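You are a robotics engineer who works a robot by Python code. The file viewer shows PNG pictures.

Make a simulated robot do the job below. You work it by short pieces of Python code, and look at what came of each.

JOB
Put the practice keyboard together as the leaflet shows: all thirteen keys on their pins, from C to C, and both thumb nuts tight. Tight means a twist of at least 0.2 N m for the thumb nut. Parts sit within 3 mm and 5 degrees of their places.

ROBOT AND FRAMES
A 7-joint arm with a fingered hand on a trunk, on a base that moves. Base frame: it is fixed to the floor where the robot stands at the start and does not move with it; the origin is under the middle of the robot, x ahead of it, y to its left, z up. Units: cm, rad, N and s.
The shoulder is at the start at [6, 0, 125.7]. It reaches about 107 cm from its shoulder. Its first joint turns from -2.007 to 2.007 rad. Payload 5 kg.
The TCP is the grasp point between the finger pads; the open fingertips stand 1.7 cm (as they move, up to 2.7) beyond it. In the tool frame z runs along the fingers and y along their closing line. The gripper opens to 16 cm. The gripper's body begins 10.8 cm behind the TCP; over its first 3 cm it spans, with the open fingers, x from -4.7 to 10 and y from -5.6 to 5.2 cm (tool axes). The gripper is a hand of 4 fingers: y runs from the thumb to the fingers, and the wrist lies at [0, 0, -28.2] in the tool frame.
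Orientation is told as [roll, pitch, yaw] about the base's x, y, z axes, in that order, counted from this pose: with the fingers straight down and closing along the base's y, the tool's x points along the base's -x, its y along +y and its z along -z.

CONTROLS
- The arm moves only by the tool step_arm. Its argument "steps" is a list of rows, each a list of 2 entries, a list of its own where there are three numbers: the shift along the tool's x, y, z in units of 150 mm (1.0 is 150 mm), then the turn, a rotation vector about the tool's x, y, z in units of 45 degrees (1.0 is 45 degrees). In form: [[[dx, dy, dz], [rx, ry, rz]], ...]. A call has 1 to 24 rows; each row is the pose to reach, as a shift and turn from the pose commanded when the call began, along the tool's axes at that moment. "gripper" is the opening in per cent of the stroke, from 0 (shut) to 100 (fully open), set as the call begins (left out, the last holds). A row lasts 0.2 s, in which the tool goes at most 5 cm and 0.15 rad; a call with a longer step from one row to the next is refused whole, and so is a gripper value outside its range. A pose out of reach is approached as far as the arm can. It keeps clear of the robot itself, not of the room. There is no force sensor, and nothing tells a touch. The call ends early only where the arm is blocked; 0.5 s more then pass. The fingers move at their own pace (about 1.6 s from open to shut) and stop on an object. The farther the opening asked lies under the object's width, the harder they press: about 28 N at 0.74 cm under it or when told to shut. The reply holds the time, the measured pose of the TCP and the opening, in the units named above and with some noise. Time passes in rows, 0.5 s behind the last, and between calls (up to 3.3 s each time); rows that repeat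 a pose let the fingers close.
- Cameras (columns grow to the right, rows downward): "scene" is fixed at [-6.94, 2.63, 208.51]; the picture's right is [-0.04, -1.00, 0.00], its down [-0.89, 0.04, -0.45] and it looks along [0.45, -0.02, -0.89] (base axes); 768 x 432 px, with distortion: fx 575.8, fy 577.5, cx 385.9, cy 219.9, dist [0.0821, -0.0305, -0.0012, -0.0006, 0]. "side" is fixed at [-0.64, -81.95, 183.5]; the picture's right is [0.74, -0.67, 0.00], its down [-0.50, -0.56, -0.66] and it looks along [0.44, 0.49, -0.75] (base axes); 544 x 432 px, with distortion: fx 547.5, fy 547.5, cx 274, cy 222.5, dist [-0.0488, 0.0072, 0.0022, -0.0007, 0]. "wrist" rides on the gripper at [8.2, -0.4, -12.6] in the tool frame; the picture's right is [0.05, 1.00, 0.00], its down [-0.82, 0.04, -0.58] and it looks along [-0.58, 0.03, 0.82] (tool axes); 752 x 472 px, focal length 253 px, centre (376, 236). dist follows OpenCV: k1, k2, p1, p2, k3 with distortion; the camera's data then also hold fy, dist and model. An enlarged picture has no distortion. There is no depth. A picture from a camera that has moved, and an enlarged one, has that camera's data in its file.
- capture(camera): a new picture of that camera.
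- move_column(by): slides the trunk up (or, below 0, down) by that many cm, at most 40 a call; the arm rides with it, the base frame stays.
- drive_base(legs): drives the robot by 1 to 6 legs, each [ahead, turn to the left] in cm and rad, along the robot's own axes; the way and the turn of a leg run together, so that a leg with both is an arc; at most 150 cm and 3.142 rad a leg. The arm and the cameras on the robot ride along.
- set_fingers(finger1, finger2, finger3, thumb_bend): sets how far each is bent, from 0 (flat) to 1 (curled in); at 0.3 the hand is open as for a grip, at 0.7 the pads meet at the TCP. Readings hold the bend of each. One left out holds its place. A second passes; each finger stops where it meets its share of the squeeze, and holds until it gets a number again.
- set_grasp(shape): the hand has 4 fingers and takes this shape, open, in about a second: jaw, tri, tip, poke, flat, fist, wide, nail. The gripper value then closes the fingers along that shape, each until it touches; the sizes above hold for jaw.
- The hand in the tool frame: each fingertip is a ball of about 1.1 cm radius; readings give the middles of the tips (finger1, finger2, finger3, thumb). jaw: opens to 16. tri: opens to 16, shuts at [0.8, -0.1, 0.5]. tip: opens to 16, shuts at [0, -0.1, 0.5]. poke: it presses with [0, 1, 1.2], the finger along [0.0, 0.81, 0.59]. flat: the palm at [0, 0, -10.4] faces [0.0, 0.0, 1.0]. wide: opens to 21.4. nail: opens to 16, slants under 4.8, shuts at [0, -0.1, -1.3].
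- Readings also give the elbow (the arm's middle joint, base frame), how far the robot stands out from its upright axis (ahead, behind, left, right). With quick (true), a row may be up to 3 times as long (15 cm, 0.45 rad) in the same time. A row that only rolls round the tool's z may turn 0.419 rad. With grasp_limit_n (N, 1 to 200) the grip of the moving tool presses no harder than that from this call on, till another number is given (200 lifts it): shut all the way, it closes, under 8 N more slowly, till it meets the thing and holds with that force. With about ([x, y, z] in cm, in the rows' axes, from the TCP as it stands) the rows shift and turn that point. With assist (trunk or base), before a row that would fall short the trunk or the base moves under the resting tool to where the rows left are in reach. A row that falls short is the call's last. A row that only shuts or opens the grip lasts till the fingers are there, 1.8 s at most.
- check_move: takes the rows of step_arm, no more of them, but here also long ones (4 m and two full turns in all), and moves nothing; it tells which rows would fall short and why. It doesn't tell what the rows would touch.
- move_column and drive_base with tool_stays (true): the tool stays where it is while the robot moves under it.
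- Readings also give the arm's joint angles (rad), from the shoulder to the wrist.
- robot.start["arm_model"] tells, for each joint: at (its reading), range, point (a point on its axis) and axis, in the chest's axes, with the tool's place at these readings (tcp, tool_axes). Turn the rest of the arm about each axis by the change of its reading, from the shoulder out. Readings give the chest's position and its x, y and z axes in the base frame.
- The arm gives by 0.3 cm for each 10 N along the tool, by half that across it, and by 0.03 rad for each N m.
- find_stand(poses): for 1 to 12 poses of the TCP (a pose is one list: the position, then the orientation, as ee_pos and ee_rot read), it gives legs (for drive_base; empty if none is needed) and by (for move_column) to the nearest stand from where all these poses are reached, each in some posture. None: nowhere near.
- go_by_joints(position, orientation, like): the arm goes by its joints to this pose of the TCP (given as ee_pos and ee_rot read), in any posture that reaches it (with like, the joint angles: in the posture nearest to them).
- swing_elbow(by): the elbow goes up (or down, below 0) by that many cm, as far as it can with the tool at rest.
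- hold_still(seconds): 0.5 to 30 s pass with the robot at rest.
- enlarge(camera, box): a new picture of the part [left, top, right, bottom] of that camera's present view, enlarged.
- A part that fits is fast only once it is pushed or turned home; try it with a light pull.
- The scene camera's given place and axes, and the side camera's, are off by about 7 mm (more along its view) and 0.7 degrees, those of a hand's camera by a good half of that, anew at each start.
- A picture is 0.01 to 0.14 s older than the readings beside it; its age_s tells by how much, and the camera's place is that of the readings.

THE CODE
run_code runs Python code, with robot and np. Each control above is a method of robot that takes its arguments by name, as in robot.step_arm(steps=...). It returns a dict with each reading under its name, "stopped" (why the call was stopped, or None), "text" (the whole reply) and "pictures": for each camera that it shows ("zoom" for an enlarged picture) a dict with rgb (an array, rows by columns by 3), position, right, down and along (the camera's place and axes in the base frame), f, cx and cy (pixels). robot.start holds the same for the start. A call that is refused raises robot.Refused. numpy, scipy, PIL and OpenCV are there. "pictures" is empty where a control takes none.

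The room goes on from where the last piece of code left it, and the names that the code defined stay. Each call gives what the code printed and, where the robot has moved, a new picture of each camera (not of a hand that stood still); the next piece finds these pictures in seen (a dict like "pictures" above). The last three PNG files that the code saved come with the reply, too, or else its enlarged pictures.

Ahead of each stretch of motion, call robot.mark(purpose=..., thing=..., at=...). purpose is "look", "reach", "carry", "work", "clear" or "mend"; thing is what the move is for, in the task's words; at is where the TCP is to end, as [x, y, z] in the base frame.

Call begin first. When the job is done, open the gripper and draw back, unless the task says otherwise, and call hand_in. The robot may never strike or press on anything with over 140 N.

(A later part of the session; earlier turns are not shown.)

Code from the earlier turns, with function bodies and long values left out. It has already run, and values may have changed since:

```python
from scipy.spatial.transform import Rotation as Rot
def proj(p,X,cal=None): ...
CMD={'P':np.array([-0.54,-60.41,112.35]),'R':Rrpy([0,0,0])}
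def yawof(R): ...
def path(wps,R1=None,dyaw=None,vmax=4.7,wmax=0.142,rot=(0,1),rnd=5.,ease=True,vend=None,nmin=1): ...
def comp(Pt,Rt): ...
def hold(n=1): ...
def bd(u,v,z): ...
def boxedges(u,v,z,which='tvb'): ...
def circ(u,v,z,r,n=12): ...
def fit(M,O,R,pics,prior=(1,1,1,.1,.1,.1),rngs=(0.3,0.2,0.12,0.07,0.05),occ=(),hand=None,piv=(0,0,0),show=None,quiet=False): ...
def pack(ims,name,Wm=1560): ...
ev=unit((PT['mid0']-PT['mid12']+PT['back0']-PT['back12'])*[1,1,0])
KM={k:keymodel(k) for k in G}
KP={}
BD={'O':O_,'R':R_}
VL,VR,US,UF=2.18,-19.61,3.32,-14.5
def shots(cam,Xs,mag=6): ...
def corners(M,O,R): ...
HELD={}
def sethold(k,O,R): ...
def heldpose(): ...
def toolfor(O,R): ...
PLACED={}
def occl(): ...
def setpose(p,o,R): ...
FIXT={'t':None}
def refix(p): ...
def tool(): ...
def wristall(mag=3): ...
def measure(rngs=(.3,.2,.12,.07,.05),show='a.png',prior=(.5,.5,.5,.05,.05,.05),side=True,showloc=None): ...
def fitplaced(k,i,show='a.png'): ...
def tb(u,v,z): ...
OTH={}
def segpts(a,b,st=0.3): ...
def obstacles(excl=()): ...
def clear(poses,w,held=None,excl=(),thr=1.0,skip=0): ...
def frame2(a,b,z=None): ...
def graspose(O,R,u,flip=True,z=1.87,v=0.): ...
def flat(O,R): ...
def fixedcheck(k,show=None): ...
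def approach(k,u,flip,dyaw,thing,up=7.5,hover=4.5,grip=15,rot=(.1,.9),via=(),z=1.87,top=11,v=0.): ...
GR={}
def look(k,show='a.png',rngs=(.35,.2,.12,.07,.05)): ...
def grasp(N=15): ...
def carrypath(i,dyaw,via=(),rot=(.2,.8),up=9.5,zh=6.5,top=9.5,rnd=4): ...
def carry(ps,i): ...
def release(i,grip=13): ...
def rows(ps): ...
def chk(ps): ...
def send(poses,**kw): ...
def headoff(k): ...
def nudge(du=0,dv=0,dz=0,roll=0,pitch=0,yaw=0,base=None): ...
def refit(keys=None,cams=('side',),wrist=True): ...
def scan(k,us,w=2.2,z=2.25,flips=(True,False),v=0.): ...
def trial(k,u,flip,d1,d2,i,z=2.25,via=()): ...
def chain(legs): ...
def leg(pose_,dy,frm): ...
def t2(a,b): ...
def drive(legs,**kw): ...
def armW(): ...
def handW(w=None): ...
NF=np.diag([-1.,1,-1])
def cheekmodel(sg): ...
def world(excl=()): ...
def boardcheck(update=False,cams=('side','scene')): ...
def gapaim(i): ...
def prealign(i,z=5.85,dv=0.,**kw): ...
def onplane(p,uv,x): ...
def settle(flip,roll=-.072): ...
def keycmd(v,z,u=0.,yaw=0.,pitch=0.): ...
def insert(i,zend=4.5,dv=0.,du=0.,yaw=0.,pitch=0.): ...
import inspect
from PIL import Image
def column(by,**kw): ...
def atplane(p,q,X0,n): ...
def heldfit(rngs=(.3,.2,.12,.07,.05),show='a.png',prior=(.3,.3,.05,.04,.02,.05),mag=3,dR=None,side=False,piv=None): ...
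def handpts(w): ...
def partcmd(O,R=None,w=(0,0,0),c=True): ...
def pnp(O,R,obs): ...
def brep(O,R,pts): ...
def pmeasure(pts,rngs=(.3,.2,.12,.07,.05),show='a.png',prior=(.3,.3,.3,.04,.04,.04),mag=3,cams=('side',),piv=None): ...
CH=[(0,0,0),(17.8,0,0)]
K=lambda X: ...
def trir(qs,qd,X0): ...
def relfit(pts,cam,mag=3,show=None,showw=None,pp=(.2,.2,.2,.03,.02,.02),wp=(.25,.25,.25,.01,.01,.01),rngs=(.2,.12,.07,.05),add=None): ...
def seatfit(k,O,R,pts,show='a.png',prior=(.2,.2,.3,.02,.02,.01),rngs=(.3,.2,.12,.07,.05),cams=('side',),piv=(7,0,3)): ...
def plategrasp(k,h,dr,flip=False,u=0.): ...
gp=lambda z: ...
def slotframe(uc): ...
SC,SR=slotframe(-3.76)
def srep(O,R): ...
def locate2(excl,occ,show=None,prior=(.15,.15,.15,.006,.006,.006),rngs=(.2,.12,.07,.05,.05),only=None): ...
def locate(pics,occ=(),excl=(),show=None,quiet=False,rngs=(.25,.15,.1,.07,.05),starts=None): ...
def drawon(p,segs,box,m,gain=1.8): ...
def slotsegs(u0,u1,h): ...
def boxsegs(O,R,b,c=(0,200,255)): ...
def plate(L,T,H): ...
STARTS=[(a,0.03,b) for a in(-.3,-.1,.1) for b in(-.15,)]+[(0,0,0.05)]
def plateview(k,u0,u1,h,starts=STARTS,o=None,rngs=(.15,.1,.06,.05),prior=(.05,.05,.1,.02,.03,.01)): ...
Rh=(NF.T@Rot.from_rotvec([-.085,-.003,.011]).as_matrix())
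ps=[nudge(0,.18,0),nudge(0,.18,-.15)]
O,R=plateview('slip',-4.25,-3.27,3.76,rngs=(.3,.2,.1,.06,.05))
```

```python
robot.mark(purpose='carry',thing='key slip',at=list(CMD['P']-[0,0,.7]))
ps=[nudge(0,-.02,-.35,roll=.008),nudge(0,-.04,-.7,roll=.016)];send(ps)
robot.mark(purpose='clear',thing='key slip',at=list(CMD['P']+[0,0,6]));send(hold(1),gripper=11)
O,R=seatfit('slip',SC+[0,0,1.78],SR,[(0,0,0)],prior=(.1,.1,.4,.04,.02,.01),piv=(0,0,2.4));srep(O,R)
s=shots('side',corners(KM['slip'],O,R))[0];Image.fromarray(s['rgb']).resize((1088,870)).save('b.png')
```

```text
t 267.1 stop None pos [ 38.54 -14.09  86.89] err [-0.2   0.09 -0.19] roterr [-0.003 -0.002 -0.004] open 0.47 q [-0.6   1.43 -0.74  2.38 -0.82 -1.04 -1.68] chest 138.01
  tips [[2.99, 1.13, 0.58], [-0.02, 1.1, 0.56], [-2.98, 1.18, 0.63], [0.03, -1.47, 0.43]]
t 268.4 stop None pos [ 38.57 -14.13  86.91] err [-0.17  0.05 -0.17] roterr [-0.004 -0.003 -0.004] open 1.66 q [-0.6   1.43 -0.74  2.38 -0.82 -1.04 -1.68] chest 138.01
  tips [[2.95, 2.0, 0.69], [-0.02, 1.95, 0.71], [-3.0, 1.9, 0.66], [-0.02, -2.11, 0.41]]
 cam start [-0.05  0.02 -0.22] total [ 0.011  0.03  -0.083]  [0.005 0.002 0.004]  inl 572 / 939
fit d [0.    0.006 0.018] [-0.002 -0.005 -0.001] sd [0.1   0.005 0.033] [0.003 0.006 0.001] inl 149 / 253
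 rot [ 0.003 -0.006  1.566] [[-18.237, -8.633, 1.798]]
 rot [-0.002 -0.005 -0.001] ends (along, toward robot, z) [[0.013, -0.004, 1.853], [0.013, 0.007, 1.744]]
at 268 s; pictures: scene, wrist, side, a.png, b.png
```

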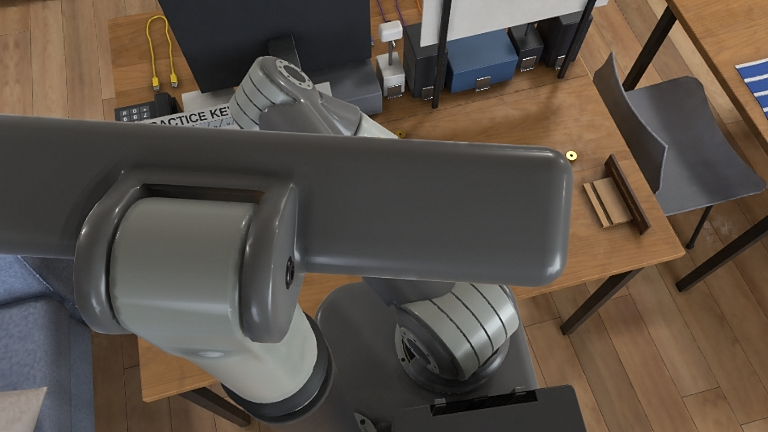

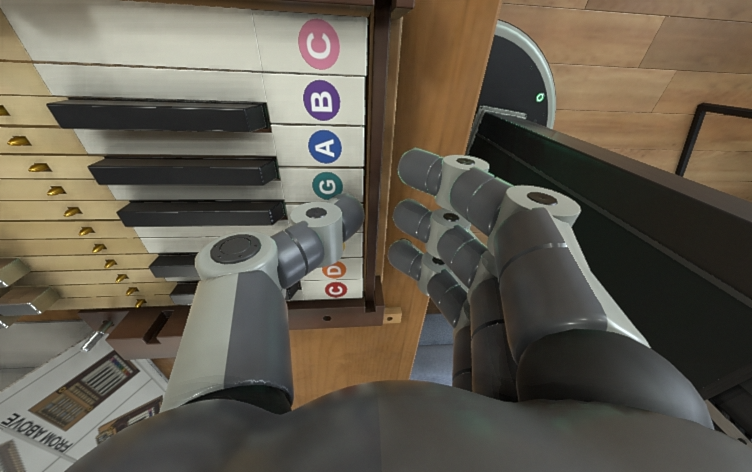

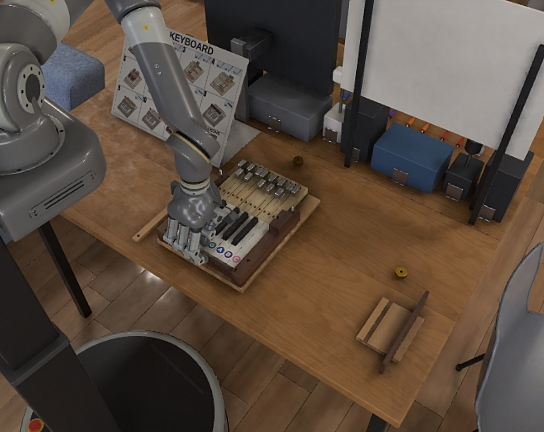

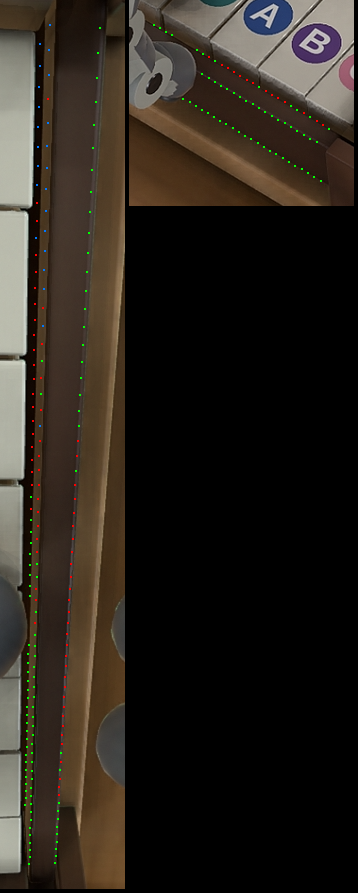

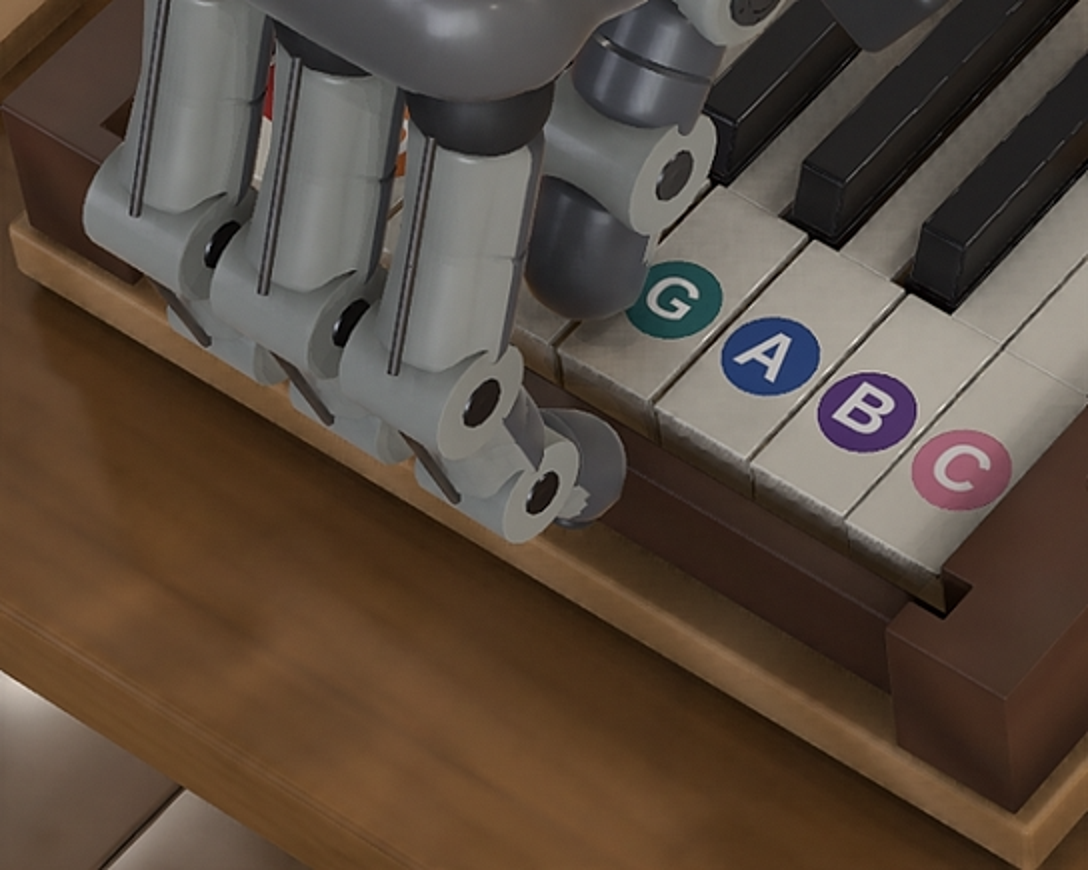

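```python
KM['name']=plate(20.35,.77,4.65);KP['name']=OTH.pop('name')
O,R=KP['name'];cs=corners(KM['name'],O,R)
KP['name']=fit(KM['name'],O,R,shots('scene',cs)+shots('side',cs),hand=handW(),prior=(.5,.5,.1,.05,.01,.05),rngs=(.25,.15,.1,.07),occ=[(KM['rack'],*OTH['rack'])]);print(KP['name'][0])
g,Rg=plategrasp('name',3.85,-.075)
ps=path([CMD['P']+[0,0,5.5],g+[0,0,7.5],g+[0,0,3.5]],Rg,dyaw=-90,rot=(.1,.85),rnd=4);t=chk(ps+[(g,Rg)]);print(len(ps),t);c=clear(ps,1.8,thr=1.5,skip=1)
if 'every row' in t and c>.3:
    robot.mark(purpose='reach',thing='name board',at=list(g));send(ps);GR.update(k='name',flip=False,thing='name board')
    FIXT['t']=None;O,R=KP['name'];cs=corners(KM['name'],O,R)
    KP['name']=fit(KM['name'],O,R,shots('wrist',cs,3),hand=handW(),prior=(.3,.3,.02,.003,.002,.01),rngs=(.3,.2,.12,.07,.05),show='a.png',occ=[(KM['rack'],*OTH['rack'])]);print(tool()[0]-CMD['P'])
    def refitboard():
        SB=shots('side',[bd(u,v,z) for u in(-20,13.5) for v in(4,-21.5) for z in(0,9)]);ex=[k for k in('cL','cR','slip','name','rail') if k in PLACED]
        fit(world(ex+list(KP)),BD['O'],BD['R'],SB,hand=handW(),occ=[(KM[k],*PLACED[k]) for k in ex],prior=(.2,.2,.001,.0001,.0001,.01),piv=(0,-8.7,4),rngs=(.15,.1,.07,.05))
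        for k,v in(('cL',VL),('cR',VR)):
            PLACED[k]=fit(KM[k],bd(UF,v,1.78),BD['R'],SB,hand=handW(),occ=[(KM[j],*PLACED[j]) for j in PLACED if j!=k],prior=(.2,.2,.001,.0001,.0001,.01),piv=(7,0,3),rngs=(.2,.12,.07,.05));brep(*PLACED[k],CH)
        return SB
    SB=refitboard();Image.fromarray(SB[0]['rgb']).save('b.png');SC,SR=slotframe(12.57)
```

```text
fit d [ 0.014 -0.004  0.029] [ 0.002 -0.001 -0.   ] sd [0.01  0.007 0.01 ] [0.002 0.002 0.001] inl 297 / 422
[ 58.176 -58.247  80.357]
16 every row is in reach
clearance {}
t 272.1 stop None pos [ 57.76 -58.3   88.57] err [-0.39 -0.15  0.01] roterr [-0.004  0.007 -0.003] open 1.73 q [ 0.57  1.61 -0.96  0.94 -1.55 -1.35  0.4 ] chest 138.4
  tips [[2.95, 2.0, 0.69], [-0.02, 1.95, 0.71], [-3.0, 1.9, 0.66], [-0.08, -2.17, 0.35]]
fit d [0.122 0.019 0.002] [-0.001  0.    -0.001] sd [0.014 0.007 0.018] [0.002 0.002 0.001] inl 165 / 195
[-0.388 -0.148  0.009]
fit d [ 0.003 -0.001 -0.   ] [-0.     0.     0.001] sd [0.005 0.003 0.001] [0. 0. 0.] inl 1235 / 1574
fit d [0.063 0.033 0.   ] [ 0.    -0.    -0.002] sd [0.008 0.006 0.001] [0.    0.    0.001] inl 252 / 272
 rot [ 0.    -0.    -0.002] [[-14.437, 2.225, 1.78], [3.363, 2.194, 1.78]]
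fit d [-0.016 -0.022  0.   ] [ 0.    -0.     0.001] sd [0.008 0.004 0.001] [0.    0.    0.001] inl 322 / 359
 rot [ 0.    -0.     0.001] [[-14.516, -19.642, 1.78], [3.284, -19.618, 1.78]]
slot length 20.648 centre [-1.908 -8.711  0.   ]
at 272 s; pictures: scene, wrist, side, a.png, b.png
```

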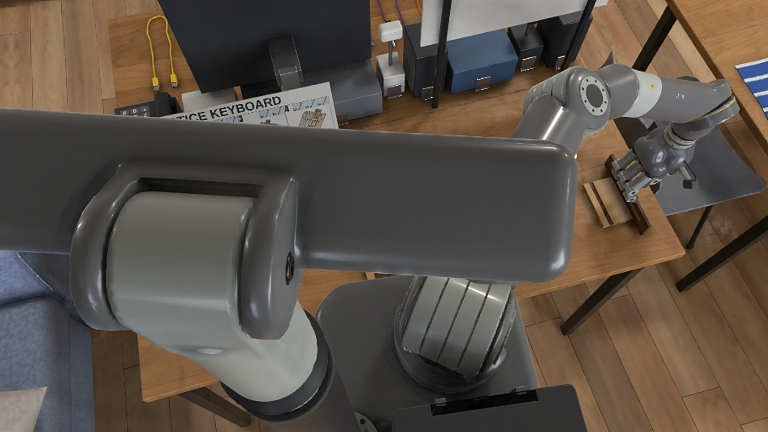

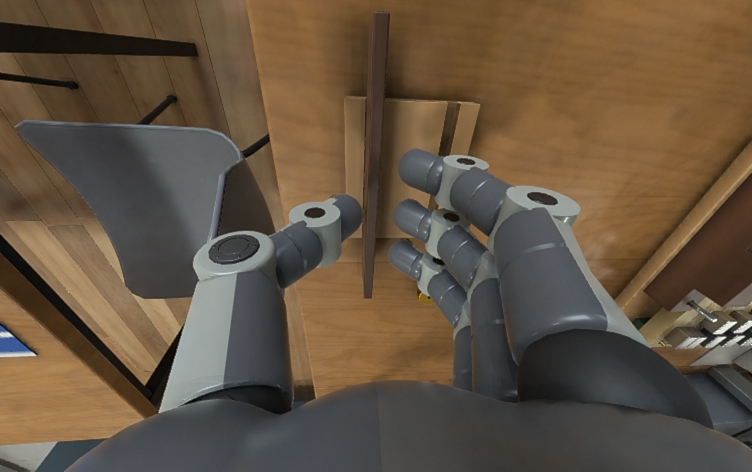

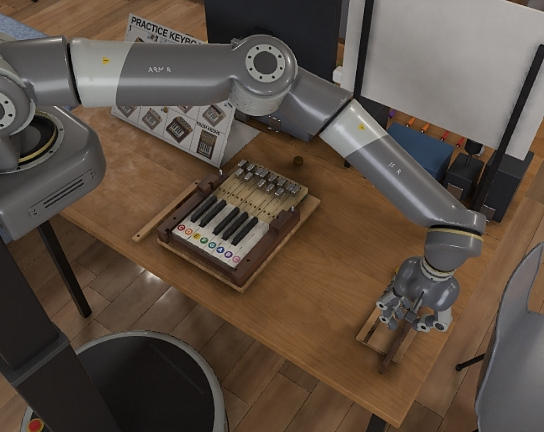

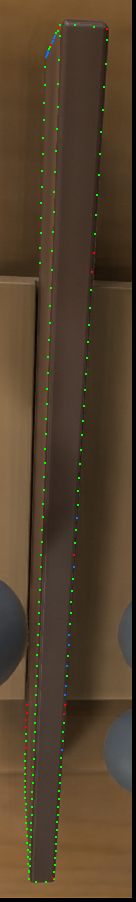

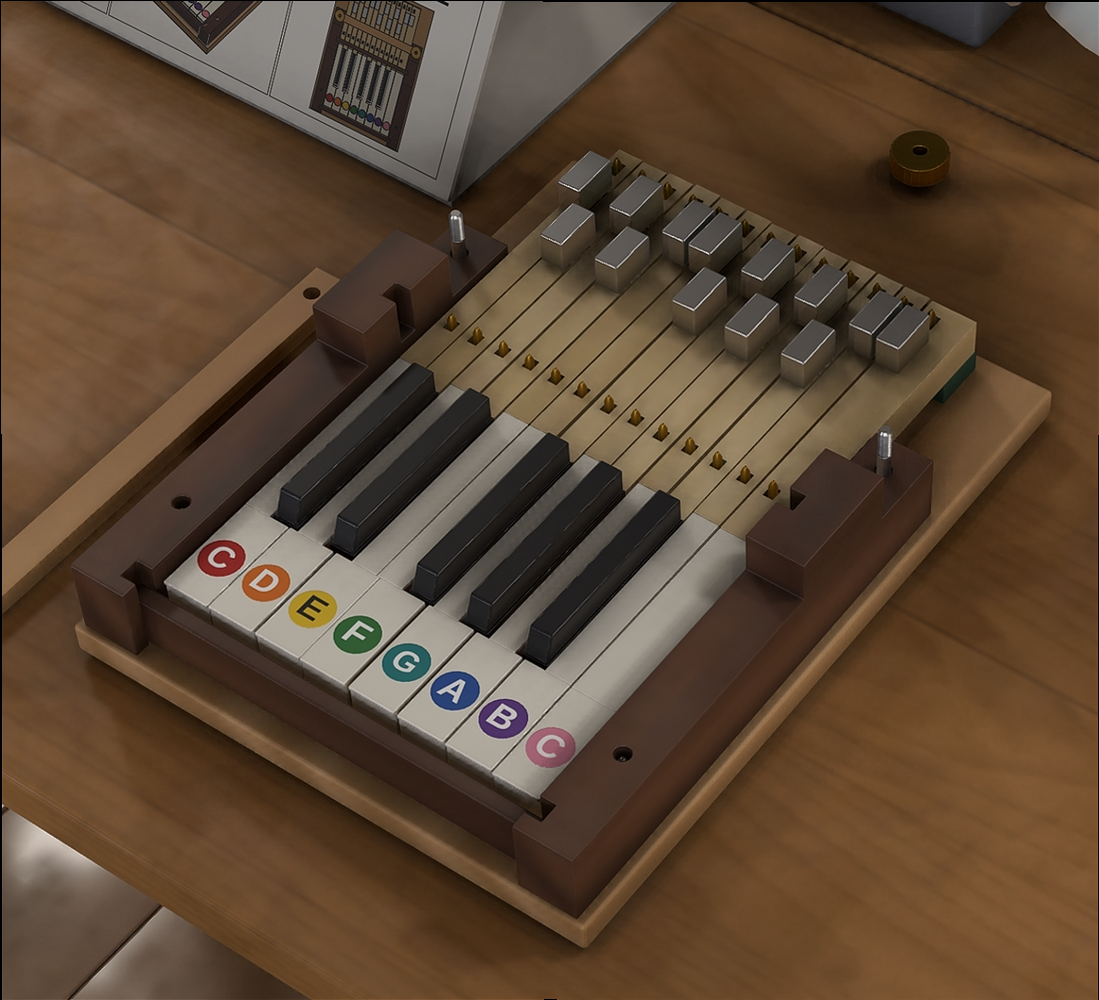

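```python
g,Rg=plategrasp('name',3.85,-.075);Pc,Rc=comp(g,Rg)
send(path([Pc],Rc,rot=(0,.5)));send(hold(1),gripper=0,grasp_limit_n=16);FIXT['t']=None
O,R=KP.pop('name');sethold('name',O,R);heldfit(prior=(.2,.3,.05,.05,.005,.03),side=False,show='b.png')
g,Rg=partcmd(SC+[0,0,8.15],SR,c=False);P=CMD['P'];print(g,yawof(Rg))
ps=path([P+[0,0,9.5],g+[0,0,1.8],g],Rg,dyaw=90,rot=(.12,.85),rnd=3.5);t=chk(ps+[partcmd(SC+[0,0,5],SR,c=False)]);print(len(ps),t);c=clear(ps[1:],.8,held='name',thr=1.5,excl=['rack'])
if 'every row' in t and c>.3:
    robot.mark(purpose='carry',thing='name board',at=list(g-[0,0,3.1]));send(ps)
    O,R=plateview('name',12.08,13.06,5.76,rngs=(.3,.2,.1,.06,.05),prior=(.15,.15,.15,.03,.02,.02))
```

```text
t 272.9 stop None pos [ 58.16 -58.14  85.05] err [-0.49 -0.19 -0.01] roterr [-0.001 -0.    -0.004] open 1.73 q [ 0.6   1.68 -0.95  0.87 -1.54 -1.31  0.41] chest 138.4
  tips [[2.95, 2.0, 0.69], [-0.02, 1.95, 0.71], [-3.0, 1.9, 0.66], [-0.08, -2.17, 0.35]]
t 274.0 stop None pos [ 58.19 -58.12  85.05] err [-0.46 -0.17 -0.01] roterr [-0.002 -0.001 -0.004] open 0.43 q [ 0.59  1.68 -0.95  0.87 -1.54 -1.31  0.41] chest 138.39
  tips [[3.0, 1.18, 0.6], [-0.02, 1.2, 0.58], [-3.0, 1.16, 0.64], [0.0, -1.53, 0.33]]
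fit d [-0.009  0.047  0.052] [-0.028 -0.001  0.001] sd [0.067 0.005 0.037] [0.001 0.004 0.001] inl 157 / 213
 in tool [-0.031 -0.548  4.606] [-0.104 -0.008  0.002] [-0.104  0.008  0.002]
[ 54.472 -10.614  92.699] 102.74353951318086
16 every row is in reach
clearance {('cR', 'held'): (0.62, 15), ('cL', 'held'): (0.62, 15)}
t 277.7 stop None pos [ 54.23 -10.52  92.59] err [-0.24  0.09 -0.11] roterr [ 0.001  0.006 -0.001] open 0.44 q [-0.63  1.28 -0.89  2.05 -1.42 -1.01 -1.08] chest 138.14
  tips [[2.95, 1.08, 0.6], [-0.02, 1.2, 0.58], [-3.0, 1.16, 0.64], [-0.01, -1.44, 0.38]]
start [-0.3   0.03 -0.15] total [-0.15   0.113 -0.064]  [ 0.    -0.002  0.001]  inl 810 / 1285
start [-0.1   0.03 -0.15] total [-0.147  0.113 -0.064]  [ 0.    -0.002  0.001]  inl 811 / 1285
start [ 0.1   0.03 -0.15] total [-0.141  0.111 -0.063]  [ 0.001 -0.002  0.001]  inl 812 / 1284
start [0.   0.   0.05] total [-0.134  0.098 -0.055]  [ 0.002 -0.001  0.002]  inl 794 / 1284
fit d [-0.099  0.099 -0.116] [-0.013  0.006  0.004] sd [0.011 0.002 0.009] [0.001 0.001 0.   ] inl 324 / 378
 rot [-0.006  0.004  0.002] ends (along, toward robot, z) [[-0.081, 0.174, 7.945], [-0.081, 0.131, 8.024]]
[ 0.092 -0.516  4.724]
at 278 s; pictures: scene, wrist, side, b.png, a.png
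```

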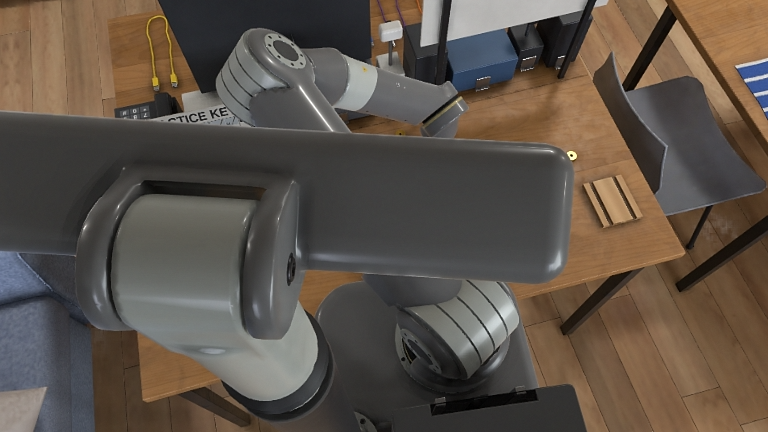

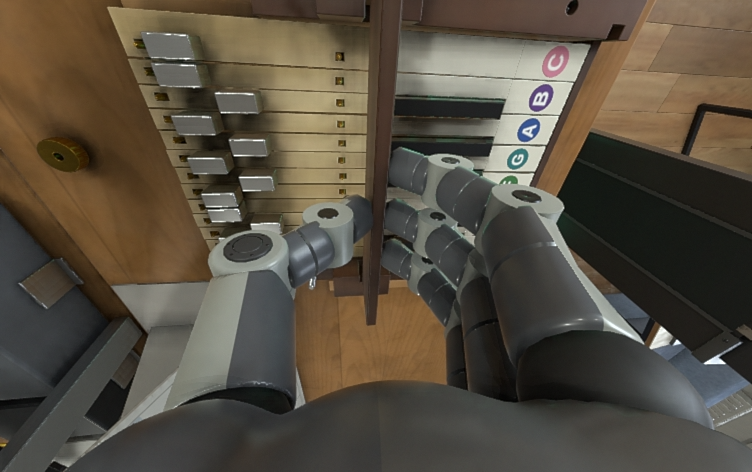

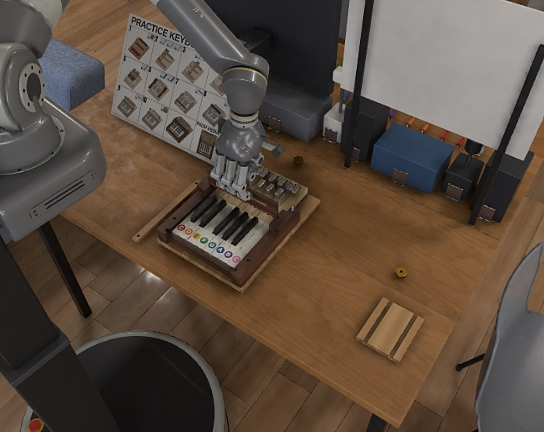

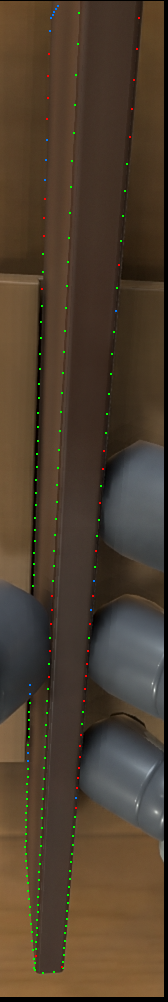

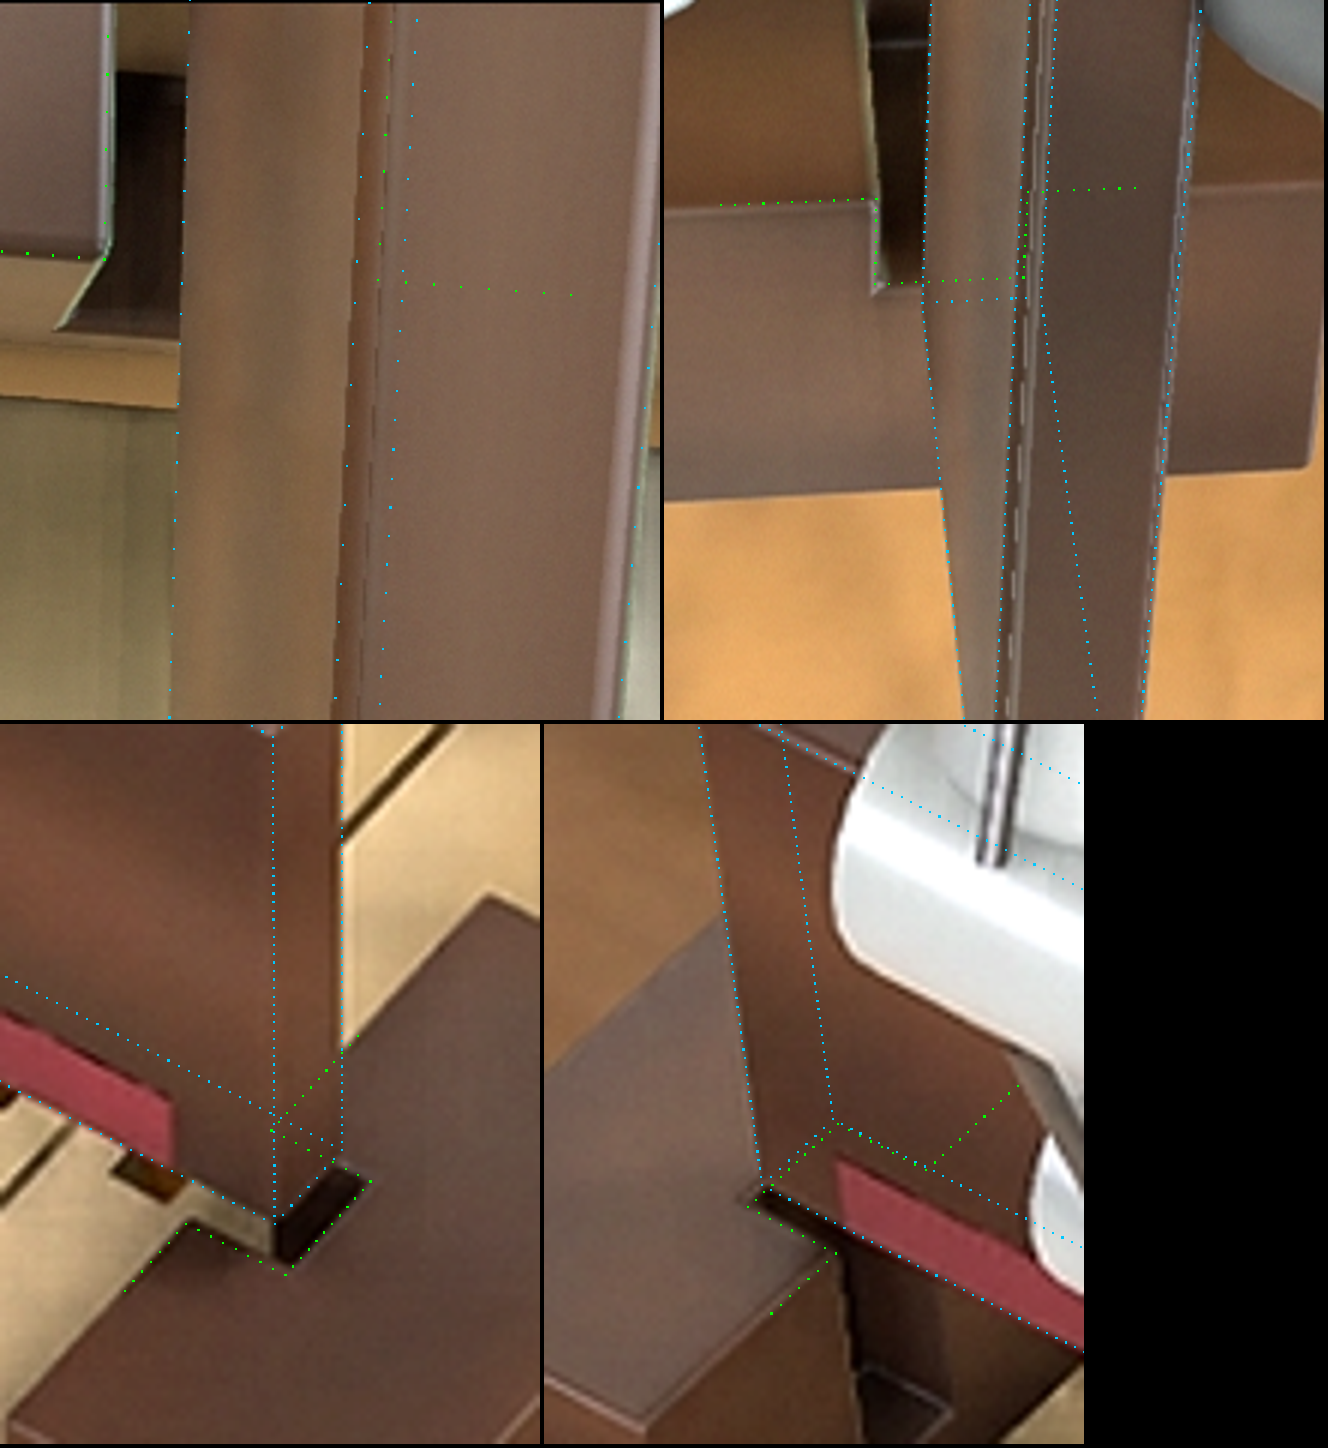

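```python
ps=[partcmd(SC+SR@np.array([0.01,0,z]),SR) for z in(7.85,7.7,7.45,7.2)];send(ps)
O,R=plateview('name',12.08,13.06,5.76,starts=STARTS[1:],rngs=(.25,.15,.1,.06,.05),prior=(.1,.1,.15,.03,.02,.02))
```

```text
t 278.8 stop None pos [ 54.49 -10.47  91.82] err [-0.14  0.03 -0.1 ] roterr [-0.001 -0.001 -0.001] open 0.44 q [-0.63  1.31 -0.89  2.03 -1.39 -1.02 -1.08] chest 138.32
  tips [[2.95, 1.08, 0.6], [-0.03, 1.02, 0.64], [-3.0, 1.16, 0.64], [-0.01, -1.44, 0.38]]
start [-0.1   0.03 -0.15] total [-0.052  0.09  -0.074]  [-0.001 -0.002  0.   ]  inl 782 / 1274
start [ 0.1   0.03 -0.15] total [-0.052  0.089 -0.073]  [-0.001 -0.001  0.   ]  inl 777 / 1275
start [0.   0.   0.05] total [-0.052  0.088 -0.071]  [-0.001 -0.001  0.   ]  inl 781 / 1275
fit d [ 0.016 -0.009 -0.013] [0.006 0.    0.   ] sd [0.013 0.003 0.009] [0.001 0.001 0.   ] inl 306 / 364
 rot [-0.001  0.002  0.002] ends (along, toward robot, z) [[-0.047, 0.002, 7.193], [-0.047, -0.029, 7.231]]
[ 0.077 -0.503  4.739]
at 279 s; pictures: scene, wrist, side, a.png
```

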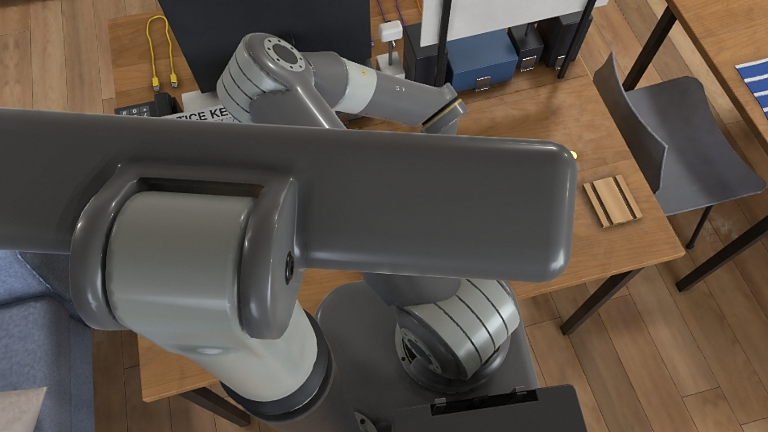

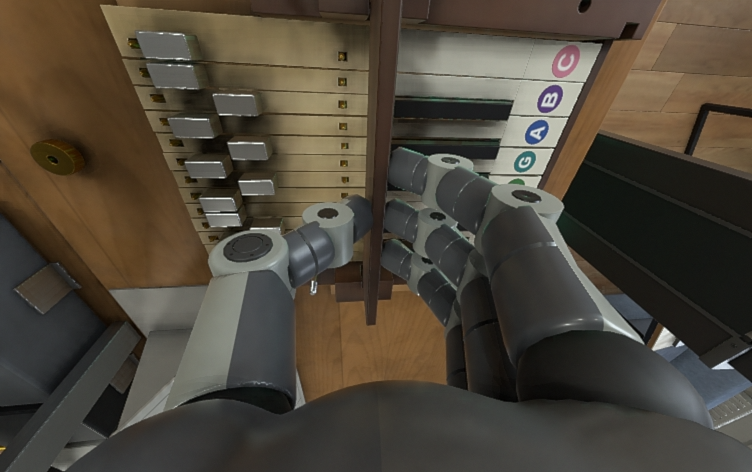

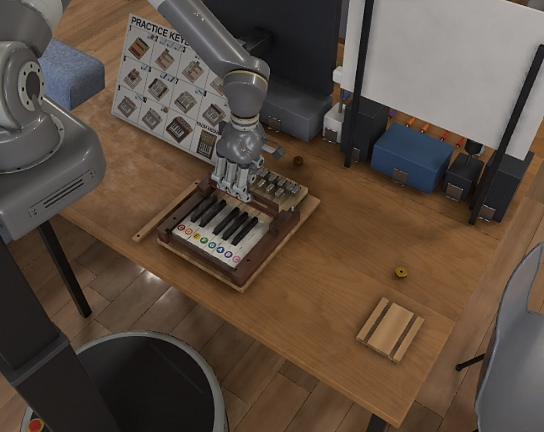

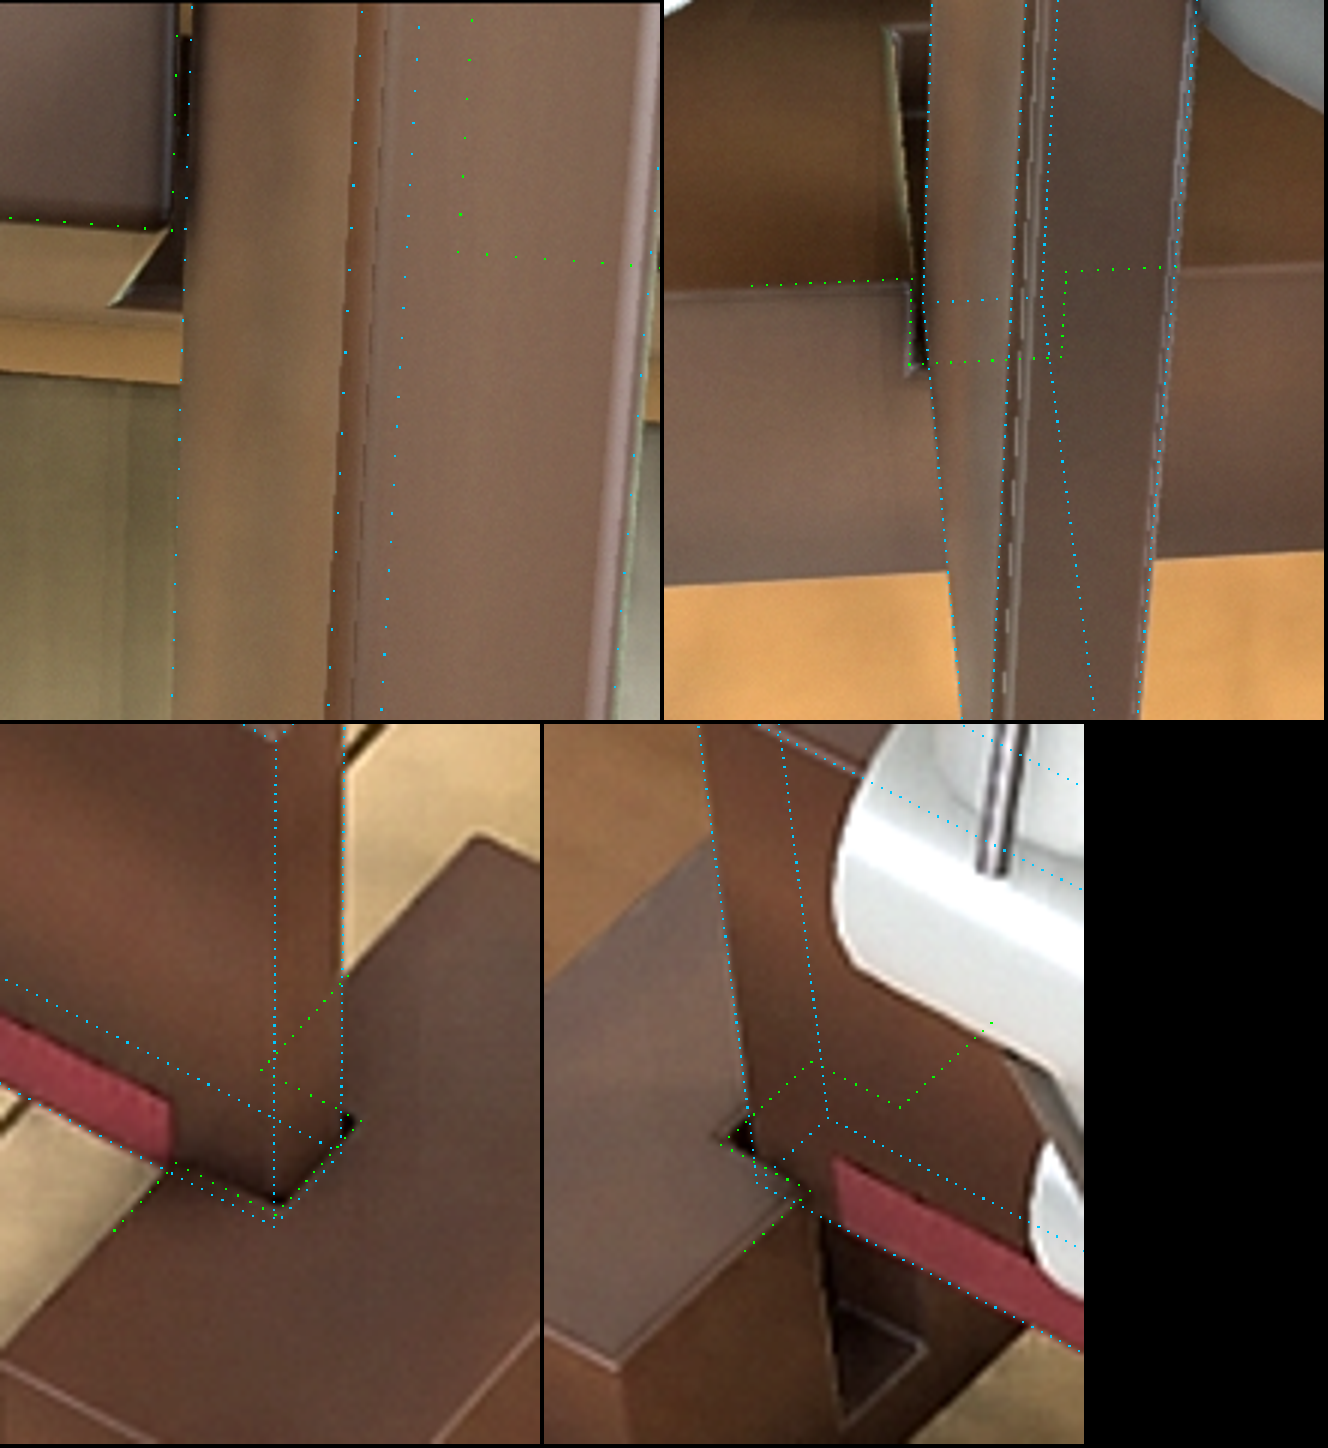

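```python
Oc,Rc_=PLACED['cL'];s=shots('side',[Oc+Rc_@np.array([12.57,-1,4.5])])[0]
q=proj(s,np.array([Oc+Rc_@np.array([13.06,-1.37,z]) for z in(5.76,4.76,3.76,2.76)]));print(q)
zf=7.54-40.3/((q[2,1]-q[0,1])/2);print('floor',zf)
ps=[partcmd(SC+SR@np.array([0.0,0,z]),SR) for z in(6.5,5.8,zf+.25,zf+.05)];send(ps)
robot.mark(purpose='clear',thing='name board',at=list(CMD['P']+[0,0,5]));send(hold(1),gripper=12)
O,R=heldpose();O,R=seatfit('name',O,R,[(0,0,0)],prior=(.1,.1,.3,.04,.02,.01),piv=(0,0,3));srep(O,R)
s=shots('side',corners(KM['name'],O,R))[0];im=Image.fromarray(s['rgb']);im.resize((im.size[0]*2,im.size[1]*2)).save('b.png')
```

```text
[[284.313 193.409]
 [286.321 210.469]
 [288.307 227.34 ]
 [290.271 244.026]]
floor 5.164598125497012
t 279.9 stop None pos [ 54.47 -10.5   89.82] err [-0.15 -0.03 -0.09] roterr [-0.003 -0.003  0.   ] open 0.44 q [-0.61  1.34 -0.86  2.   -1.36 -1.   -1.09] chest 138.33
  tips [[2.95, 1.08, 0.6], [-0.03, 1.02, 0.64], [-3.0, 1.16, 0.64], [-0.01, -1.44, 0.38]]
t 281.1 stop None pos [ 54.48 -10.6   89.67] err [-0.13 -0.13 -0.24] roterr [-0.003 -0.002  0.001] open 1.87 q [-0.61  1.34 -0.86  2.   -1.36 -1.   -1.1 ] chest 138.32
  tips [[2.92, 1.93, 0.57], [-0.01, 2.02, 0.6], [-3.07, 2.03, 0.56], [0.04, -2.17, 0.42]]
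 cam start [-0.05  0.09 -0.07] total [-0.082 -0.023 -0.111]  [0.002 0.001 0.   ]  inl 778 / 1215
fit d [-0.002 -0.09   0.266] [ 0.002 -0.007 -0.001] sd [0.016 0.002 0.009] [0.001 0.001 0.   ] inl 283 / 322
 rot [ 0.003 -0.002  1.567] [[-1.897, -8.777, 5.264]]
 rot [ 0.001 -0.003  0.   ] ends (along, toward robot, z) [[-0.066, -0.007, 5.297], [-0.066, -0.015, 5.23]]
at 281 s; pictures: scene, wrist, side, a.png, b.png
```

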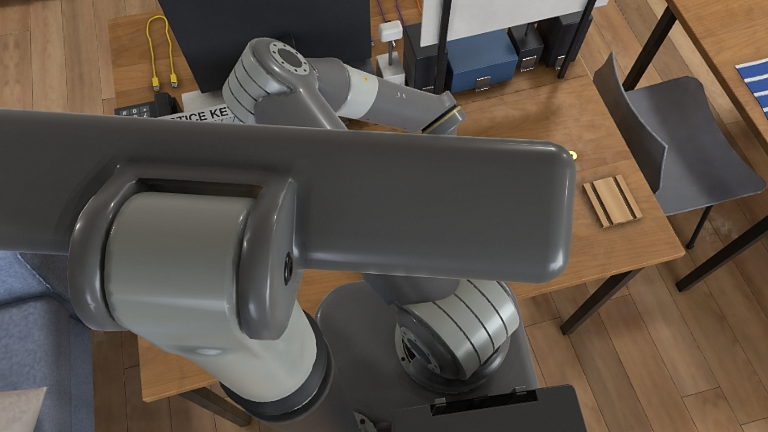

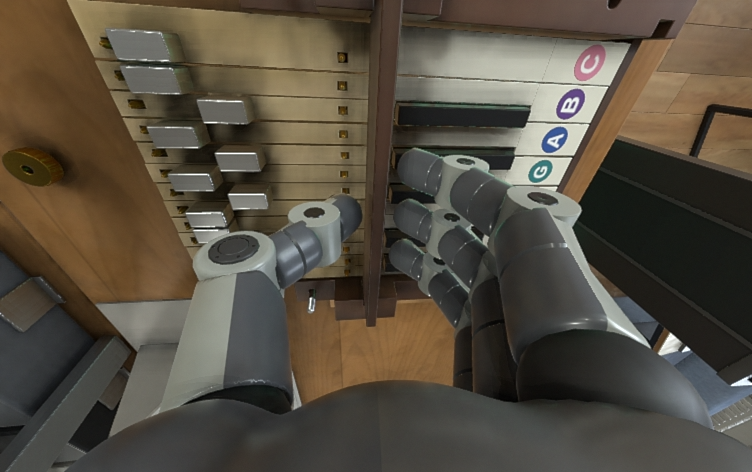

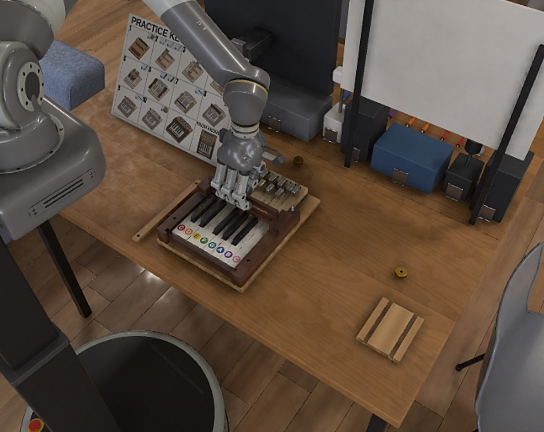

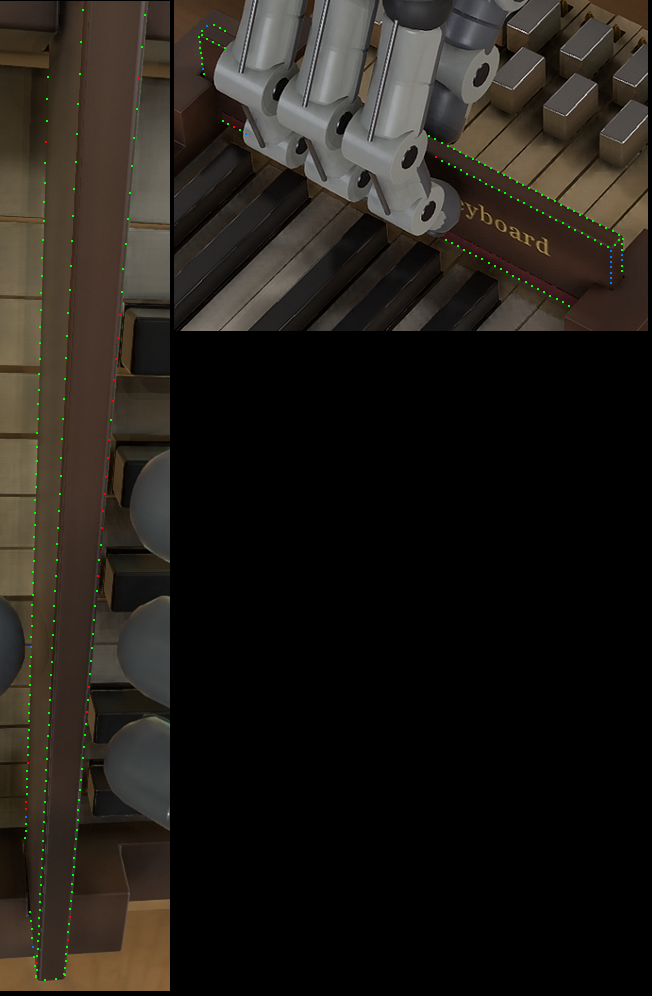

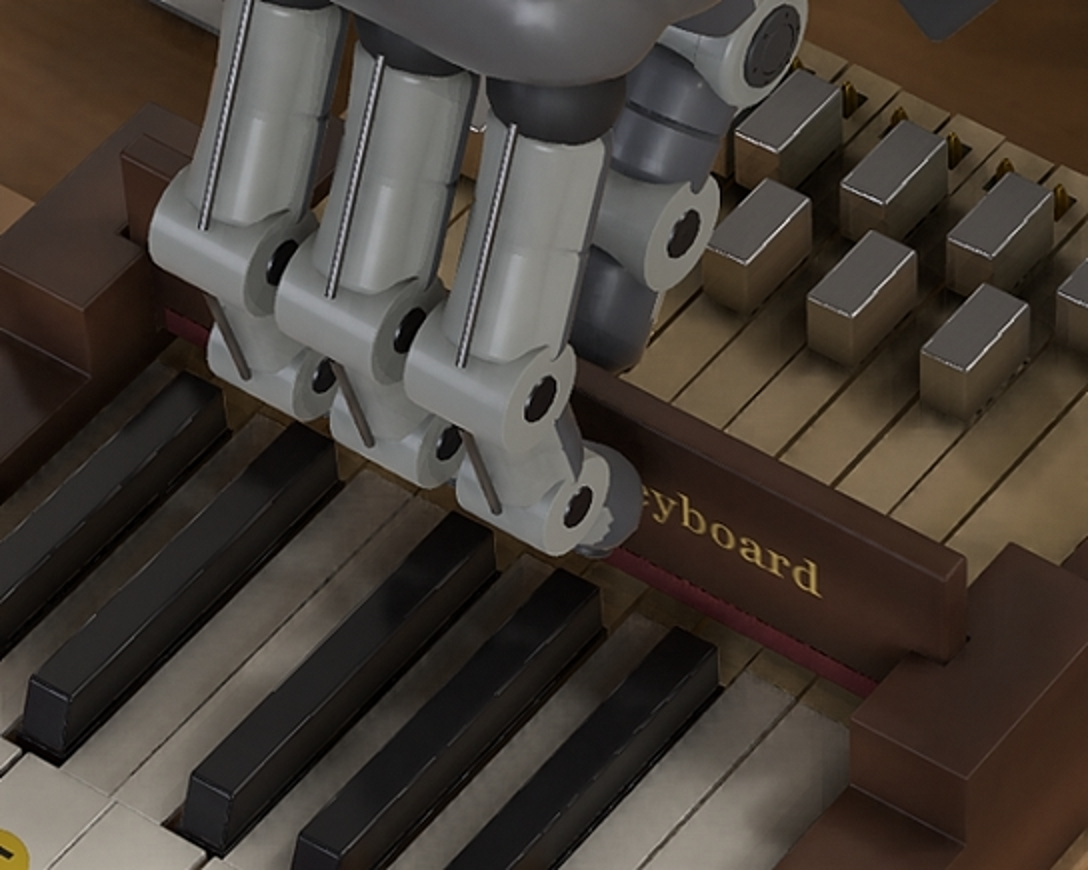

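```python
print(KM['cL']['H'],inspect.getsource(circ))
def railM(L,W,H,sp=21.8,d=.74):
    b=((-L/2,L/2),(-W/2,W/2),(0,H));return {'B':[b],'E':boxedges(*b)+circ((-sp/2,0),H,d/2)+circ((sp/2,0),H,d/2),'H':[],'C':[]}
O,R=OTH['rail'];O=O+R@[10.9,0,0]
try: M=railM(24.2,1.9,1.0)
except Exception as e: print('err',e)
s=shots('side',corners(KM['rail'],*OTH['rail']))[0];Image.fromarray(s['rgb']).save('b.png');print(BD['R'].T@(O-BD['O']))
```

```text
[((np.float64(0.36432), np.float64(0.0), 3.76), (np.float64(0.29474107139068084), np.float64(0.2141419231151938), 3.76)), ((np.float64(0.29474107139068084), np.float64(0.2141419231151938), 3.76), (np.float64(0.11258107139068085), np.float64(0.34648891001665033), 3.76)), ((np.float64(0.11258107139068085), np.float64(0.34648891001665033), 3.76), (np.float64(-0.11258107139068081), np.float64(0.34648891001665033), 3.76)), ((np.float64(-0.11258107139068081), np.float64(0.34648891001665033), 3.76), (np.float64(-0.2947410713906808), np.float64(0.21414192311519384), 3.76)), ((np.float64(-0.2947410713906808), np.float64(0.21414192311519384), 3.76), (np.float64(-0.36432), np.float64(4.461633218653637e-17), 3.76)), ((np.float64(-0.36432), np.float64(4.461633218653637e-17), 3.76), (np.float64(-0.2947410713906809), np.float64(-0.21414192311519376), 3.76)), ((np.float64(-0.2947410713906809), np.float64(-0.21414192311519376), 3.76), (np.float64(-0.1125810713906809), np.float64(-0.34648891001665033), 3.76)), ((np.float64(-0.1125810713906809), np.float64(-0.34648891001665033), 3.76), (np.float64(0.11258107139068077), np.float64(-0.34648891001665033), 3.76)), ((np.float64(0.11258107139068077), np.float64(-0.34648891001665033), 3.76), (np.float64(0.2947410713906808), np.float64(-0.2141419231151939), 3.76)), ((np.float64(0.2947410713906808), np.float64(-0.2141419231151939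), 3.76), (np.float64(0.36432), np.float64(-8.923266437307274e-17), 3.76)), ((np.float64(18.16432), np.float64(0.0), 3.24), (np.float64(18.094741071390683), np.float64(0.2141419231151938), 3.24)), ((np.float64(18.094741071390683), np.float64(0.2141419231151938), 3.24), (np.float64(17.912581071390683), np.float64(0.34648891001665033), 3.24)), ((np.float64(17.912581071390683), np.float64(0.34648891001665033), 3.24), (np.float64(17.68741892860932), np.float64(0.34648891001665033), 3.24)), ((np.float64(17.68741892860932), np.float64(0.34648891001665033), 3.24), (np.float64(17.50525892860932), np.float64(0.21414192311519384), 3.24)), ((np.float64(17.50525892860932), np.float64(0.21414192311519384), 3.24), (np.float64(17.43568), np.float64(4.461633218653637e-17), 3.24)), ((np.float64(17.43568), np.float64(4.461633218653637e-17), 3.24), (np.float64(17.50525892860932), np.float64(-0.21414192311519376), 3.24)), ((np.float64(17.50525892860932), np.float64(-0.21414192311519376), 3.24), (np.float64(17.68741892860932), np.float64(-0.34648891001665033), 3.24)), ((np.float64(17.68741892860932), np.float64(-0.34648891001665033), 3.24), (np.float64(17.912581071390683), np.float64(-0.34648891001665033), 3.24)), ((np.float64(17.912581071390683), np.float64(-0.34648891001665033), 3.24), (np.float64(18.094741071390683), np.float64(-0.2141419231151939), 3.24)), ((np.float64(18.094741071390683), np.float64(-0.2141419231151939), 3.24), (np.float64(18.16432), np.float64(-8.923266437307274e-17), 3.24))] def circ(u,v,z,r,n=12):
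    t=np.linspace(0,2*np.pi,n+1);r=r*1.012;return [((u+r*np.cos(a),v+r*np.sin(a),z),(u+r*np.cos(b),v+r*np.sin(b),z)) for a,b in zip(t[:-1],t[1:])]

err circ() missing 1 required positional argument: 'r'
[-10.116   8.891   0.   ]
at 281 s; pictures: b.png
```

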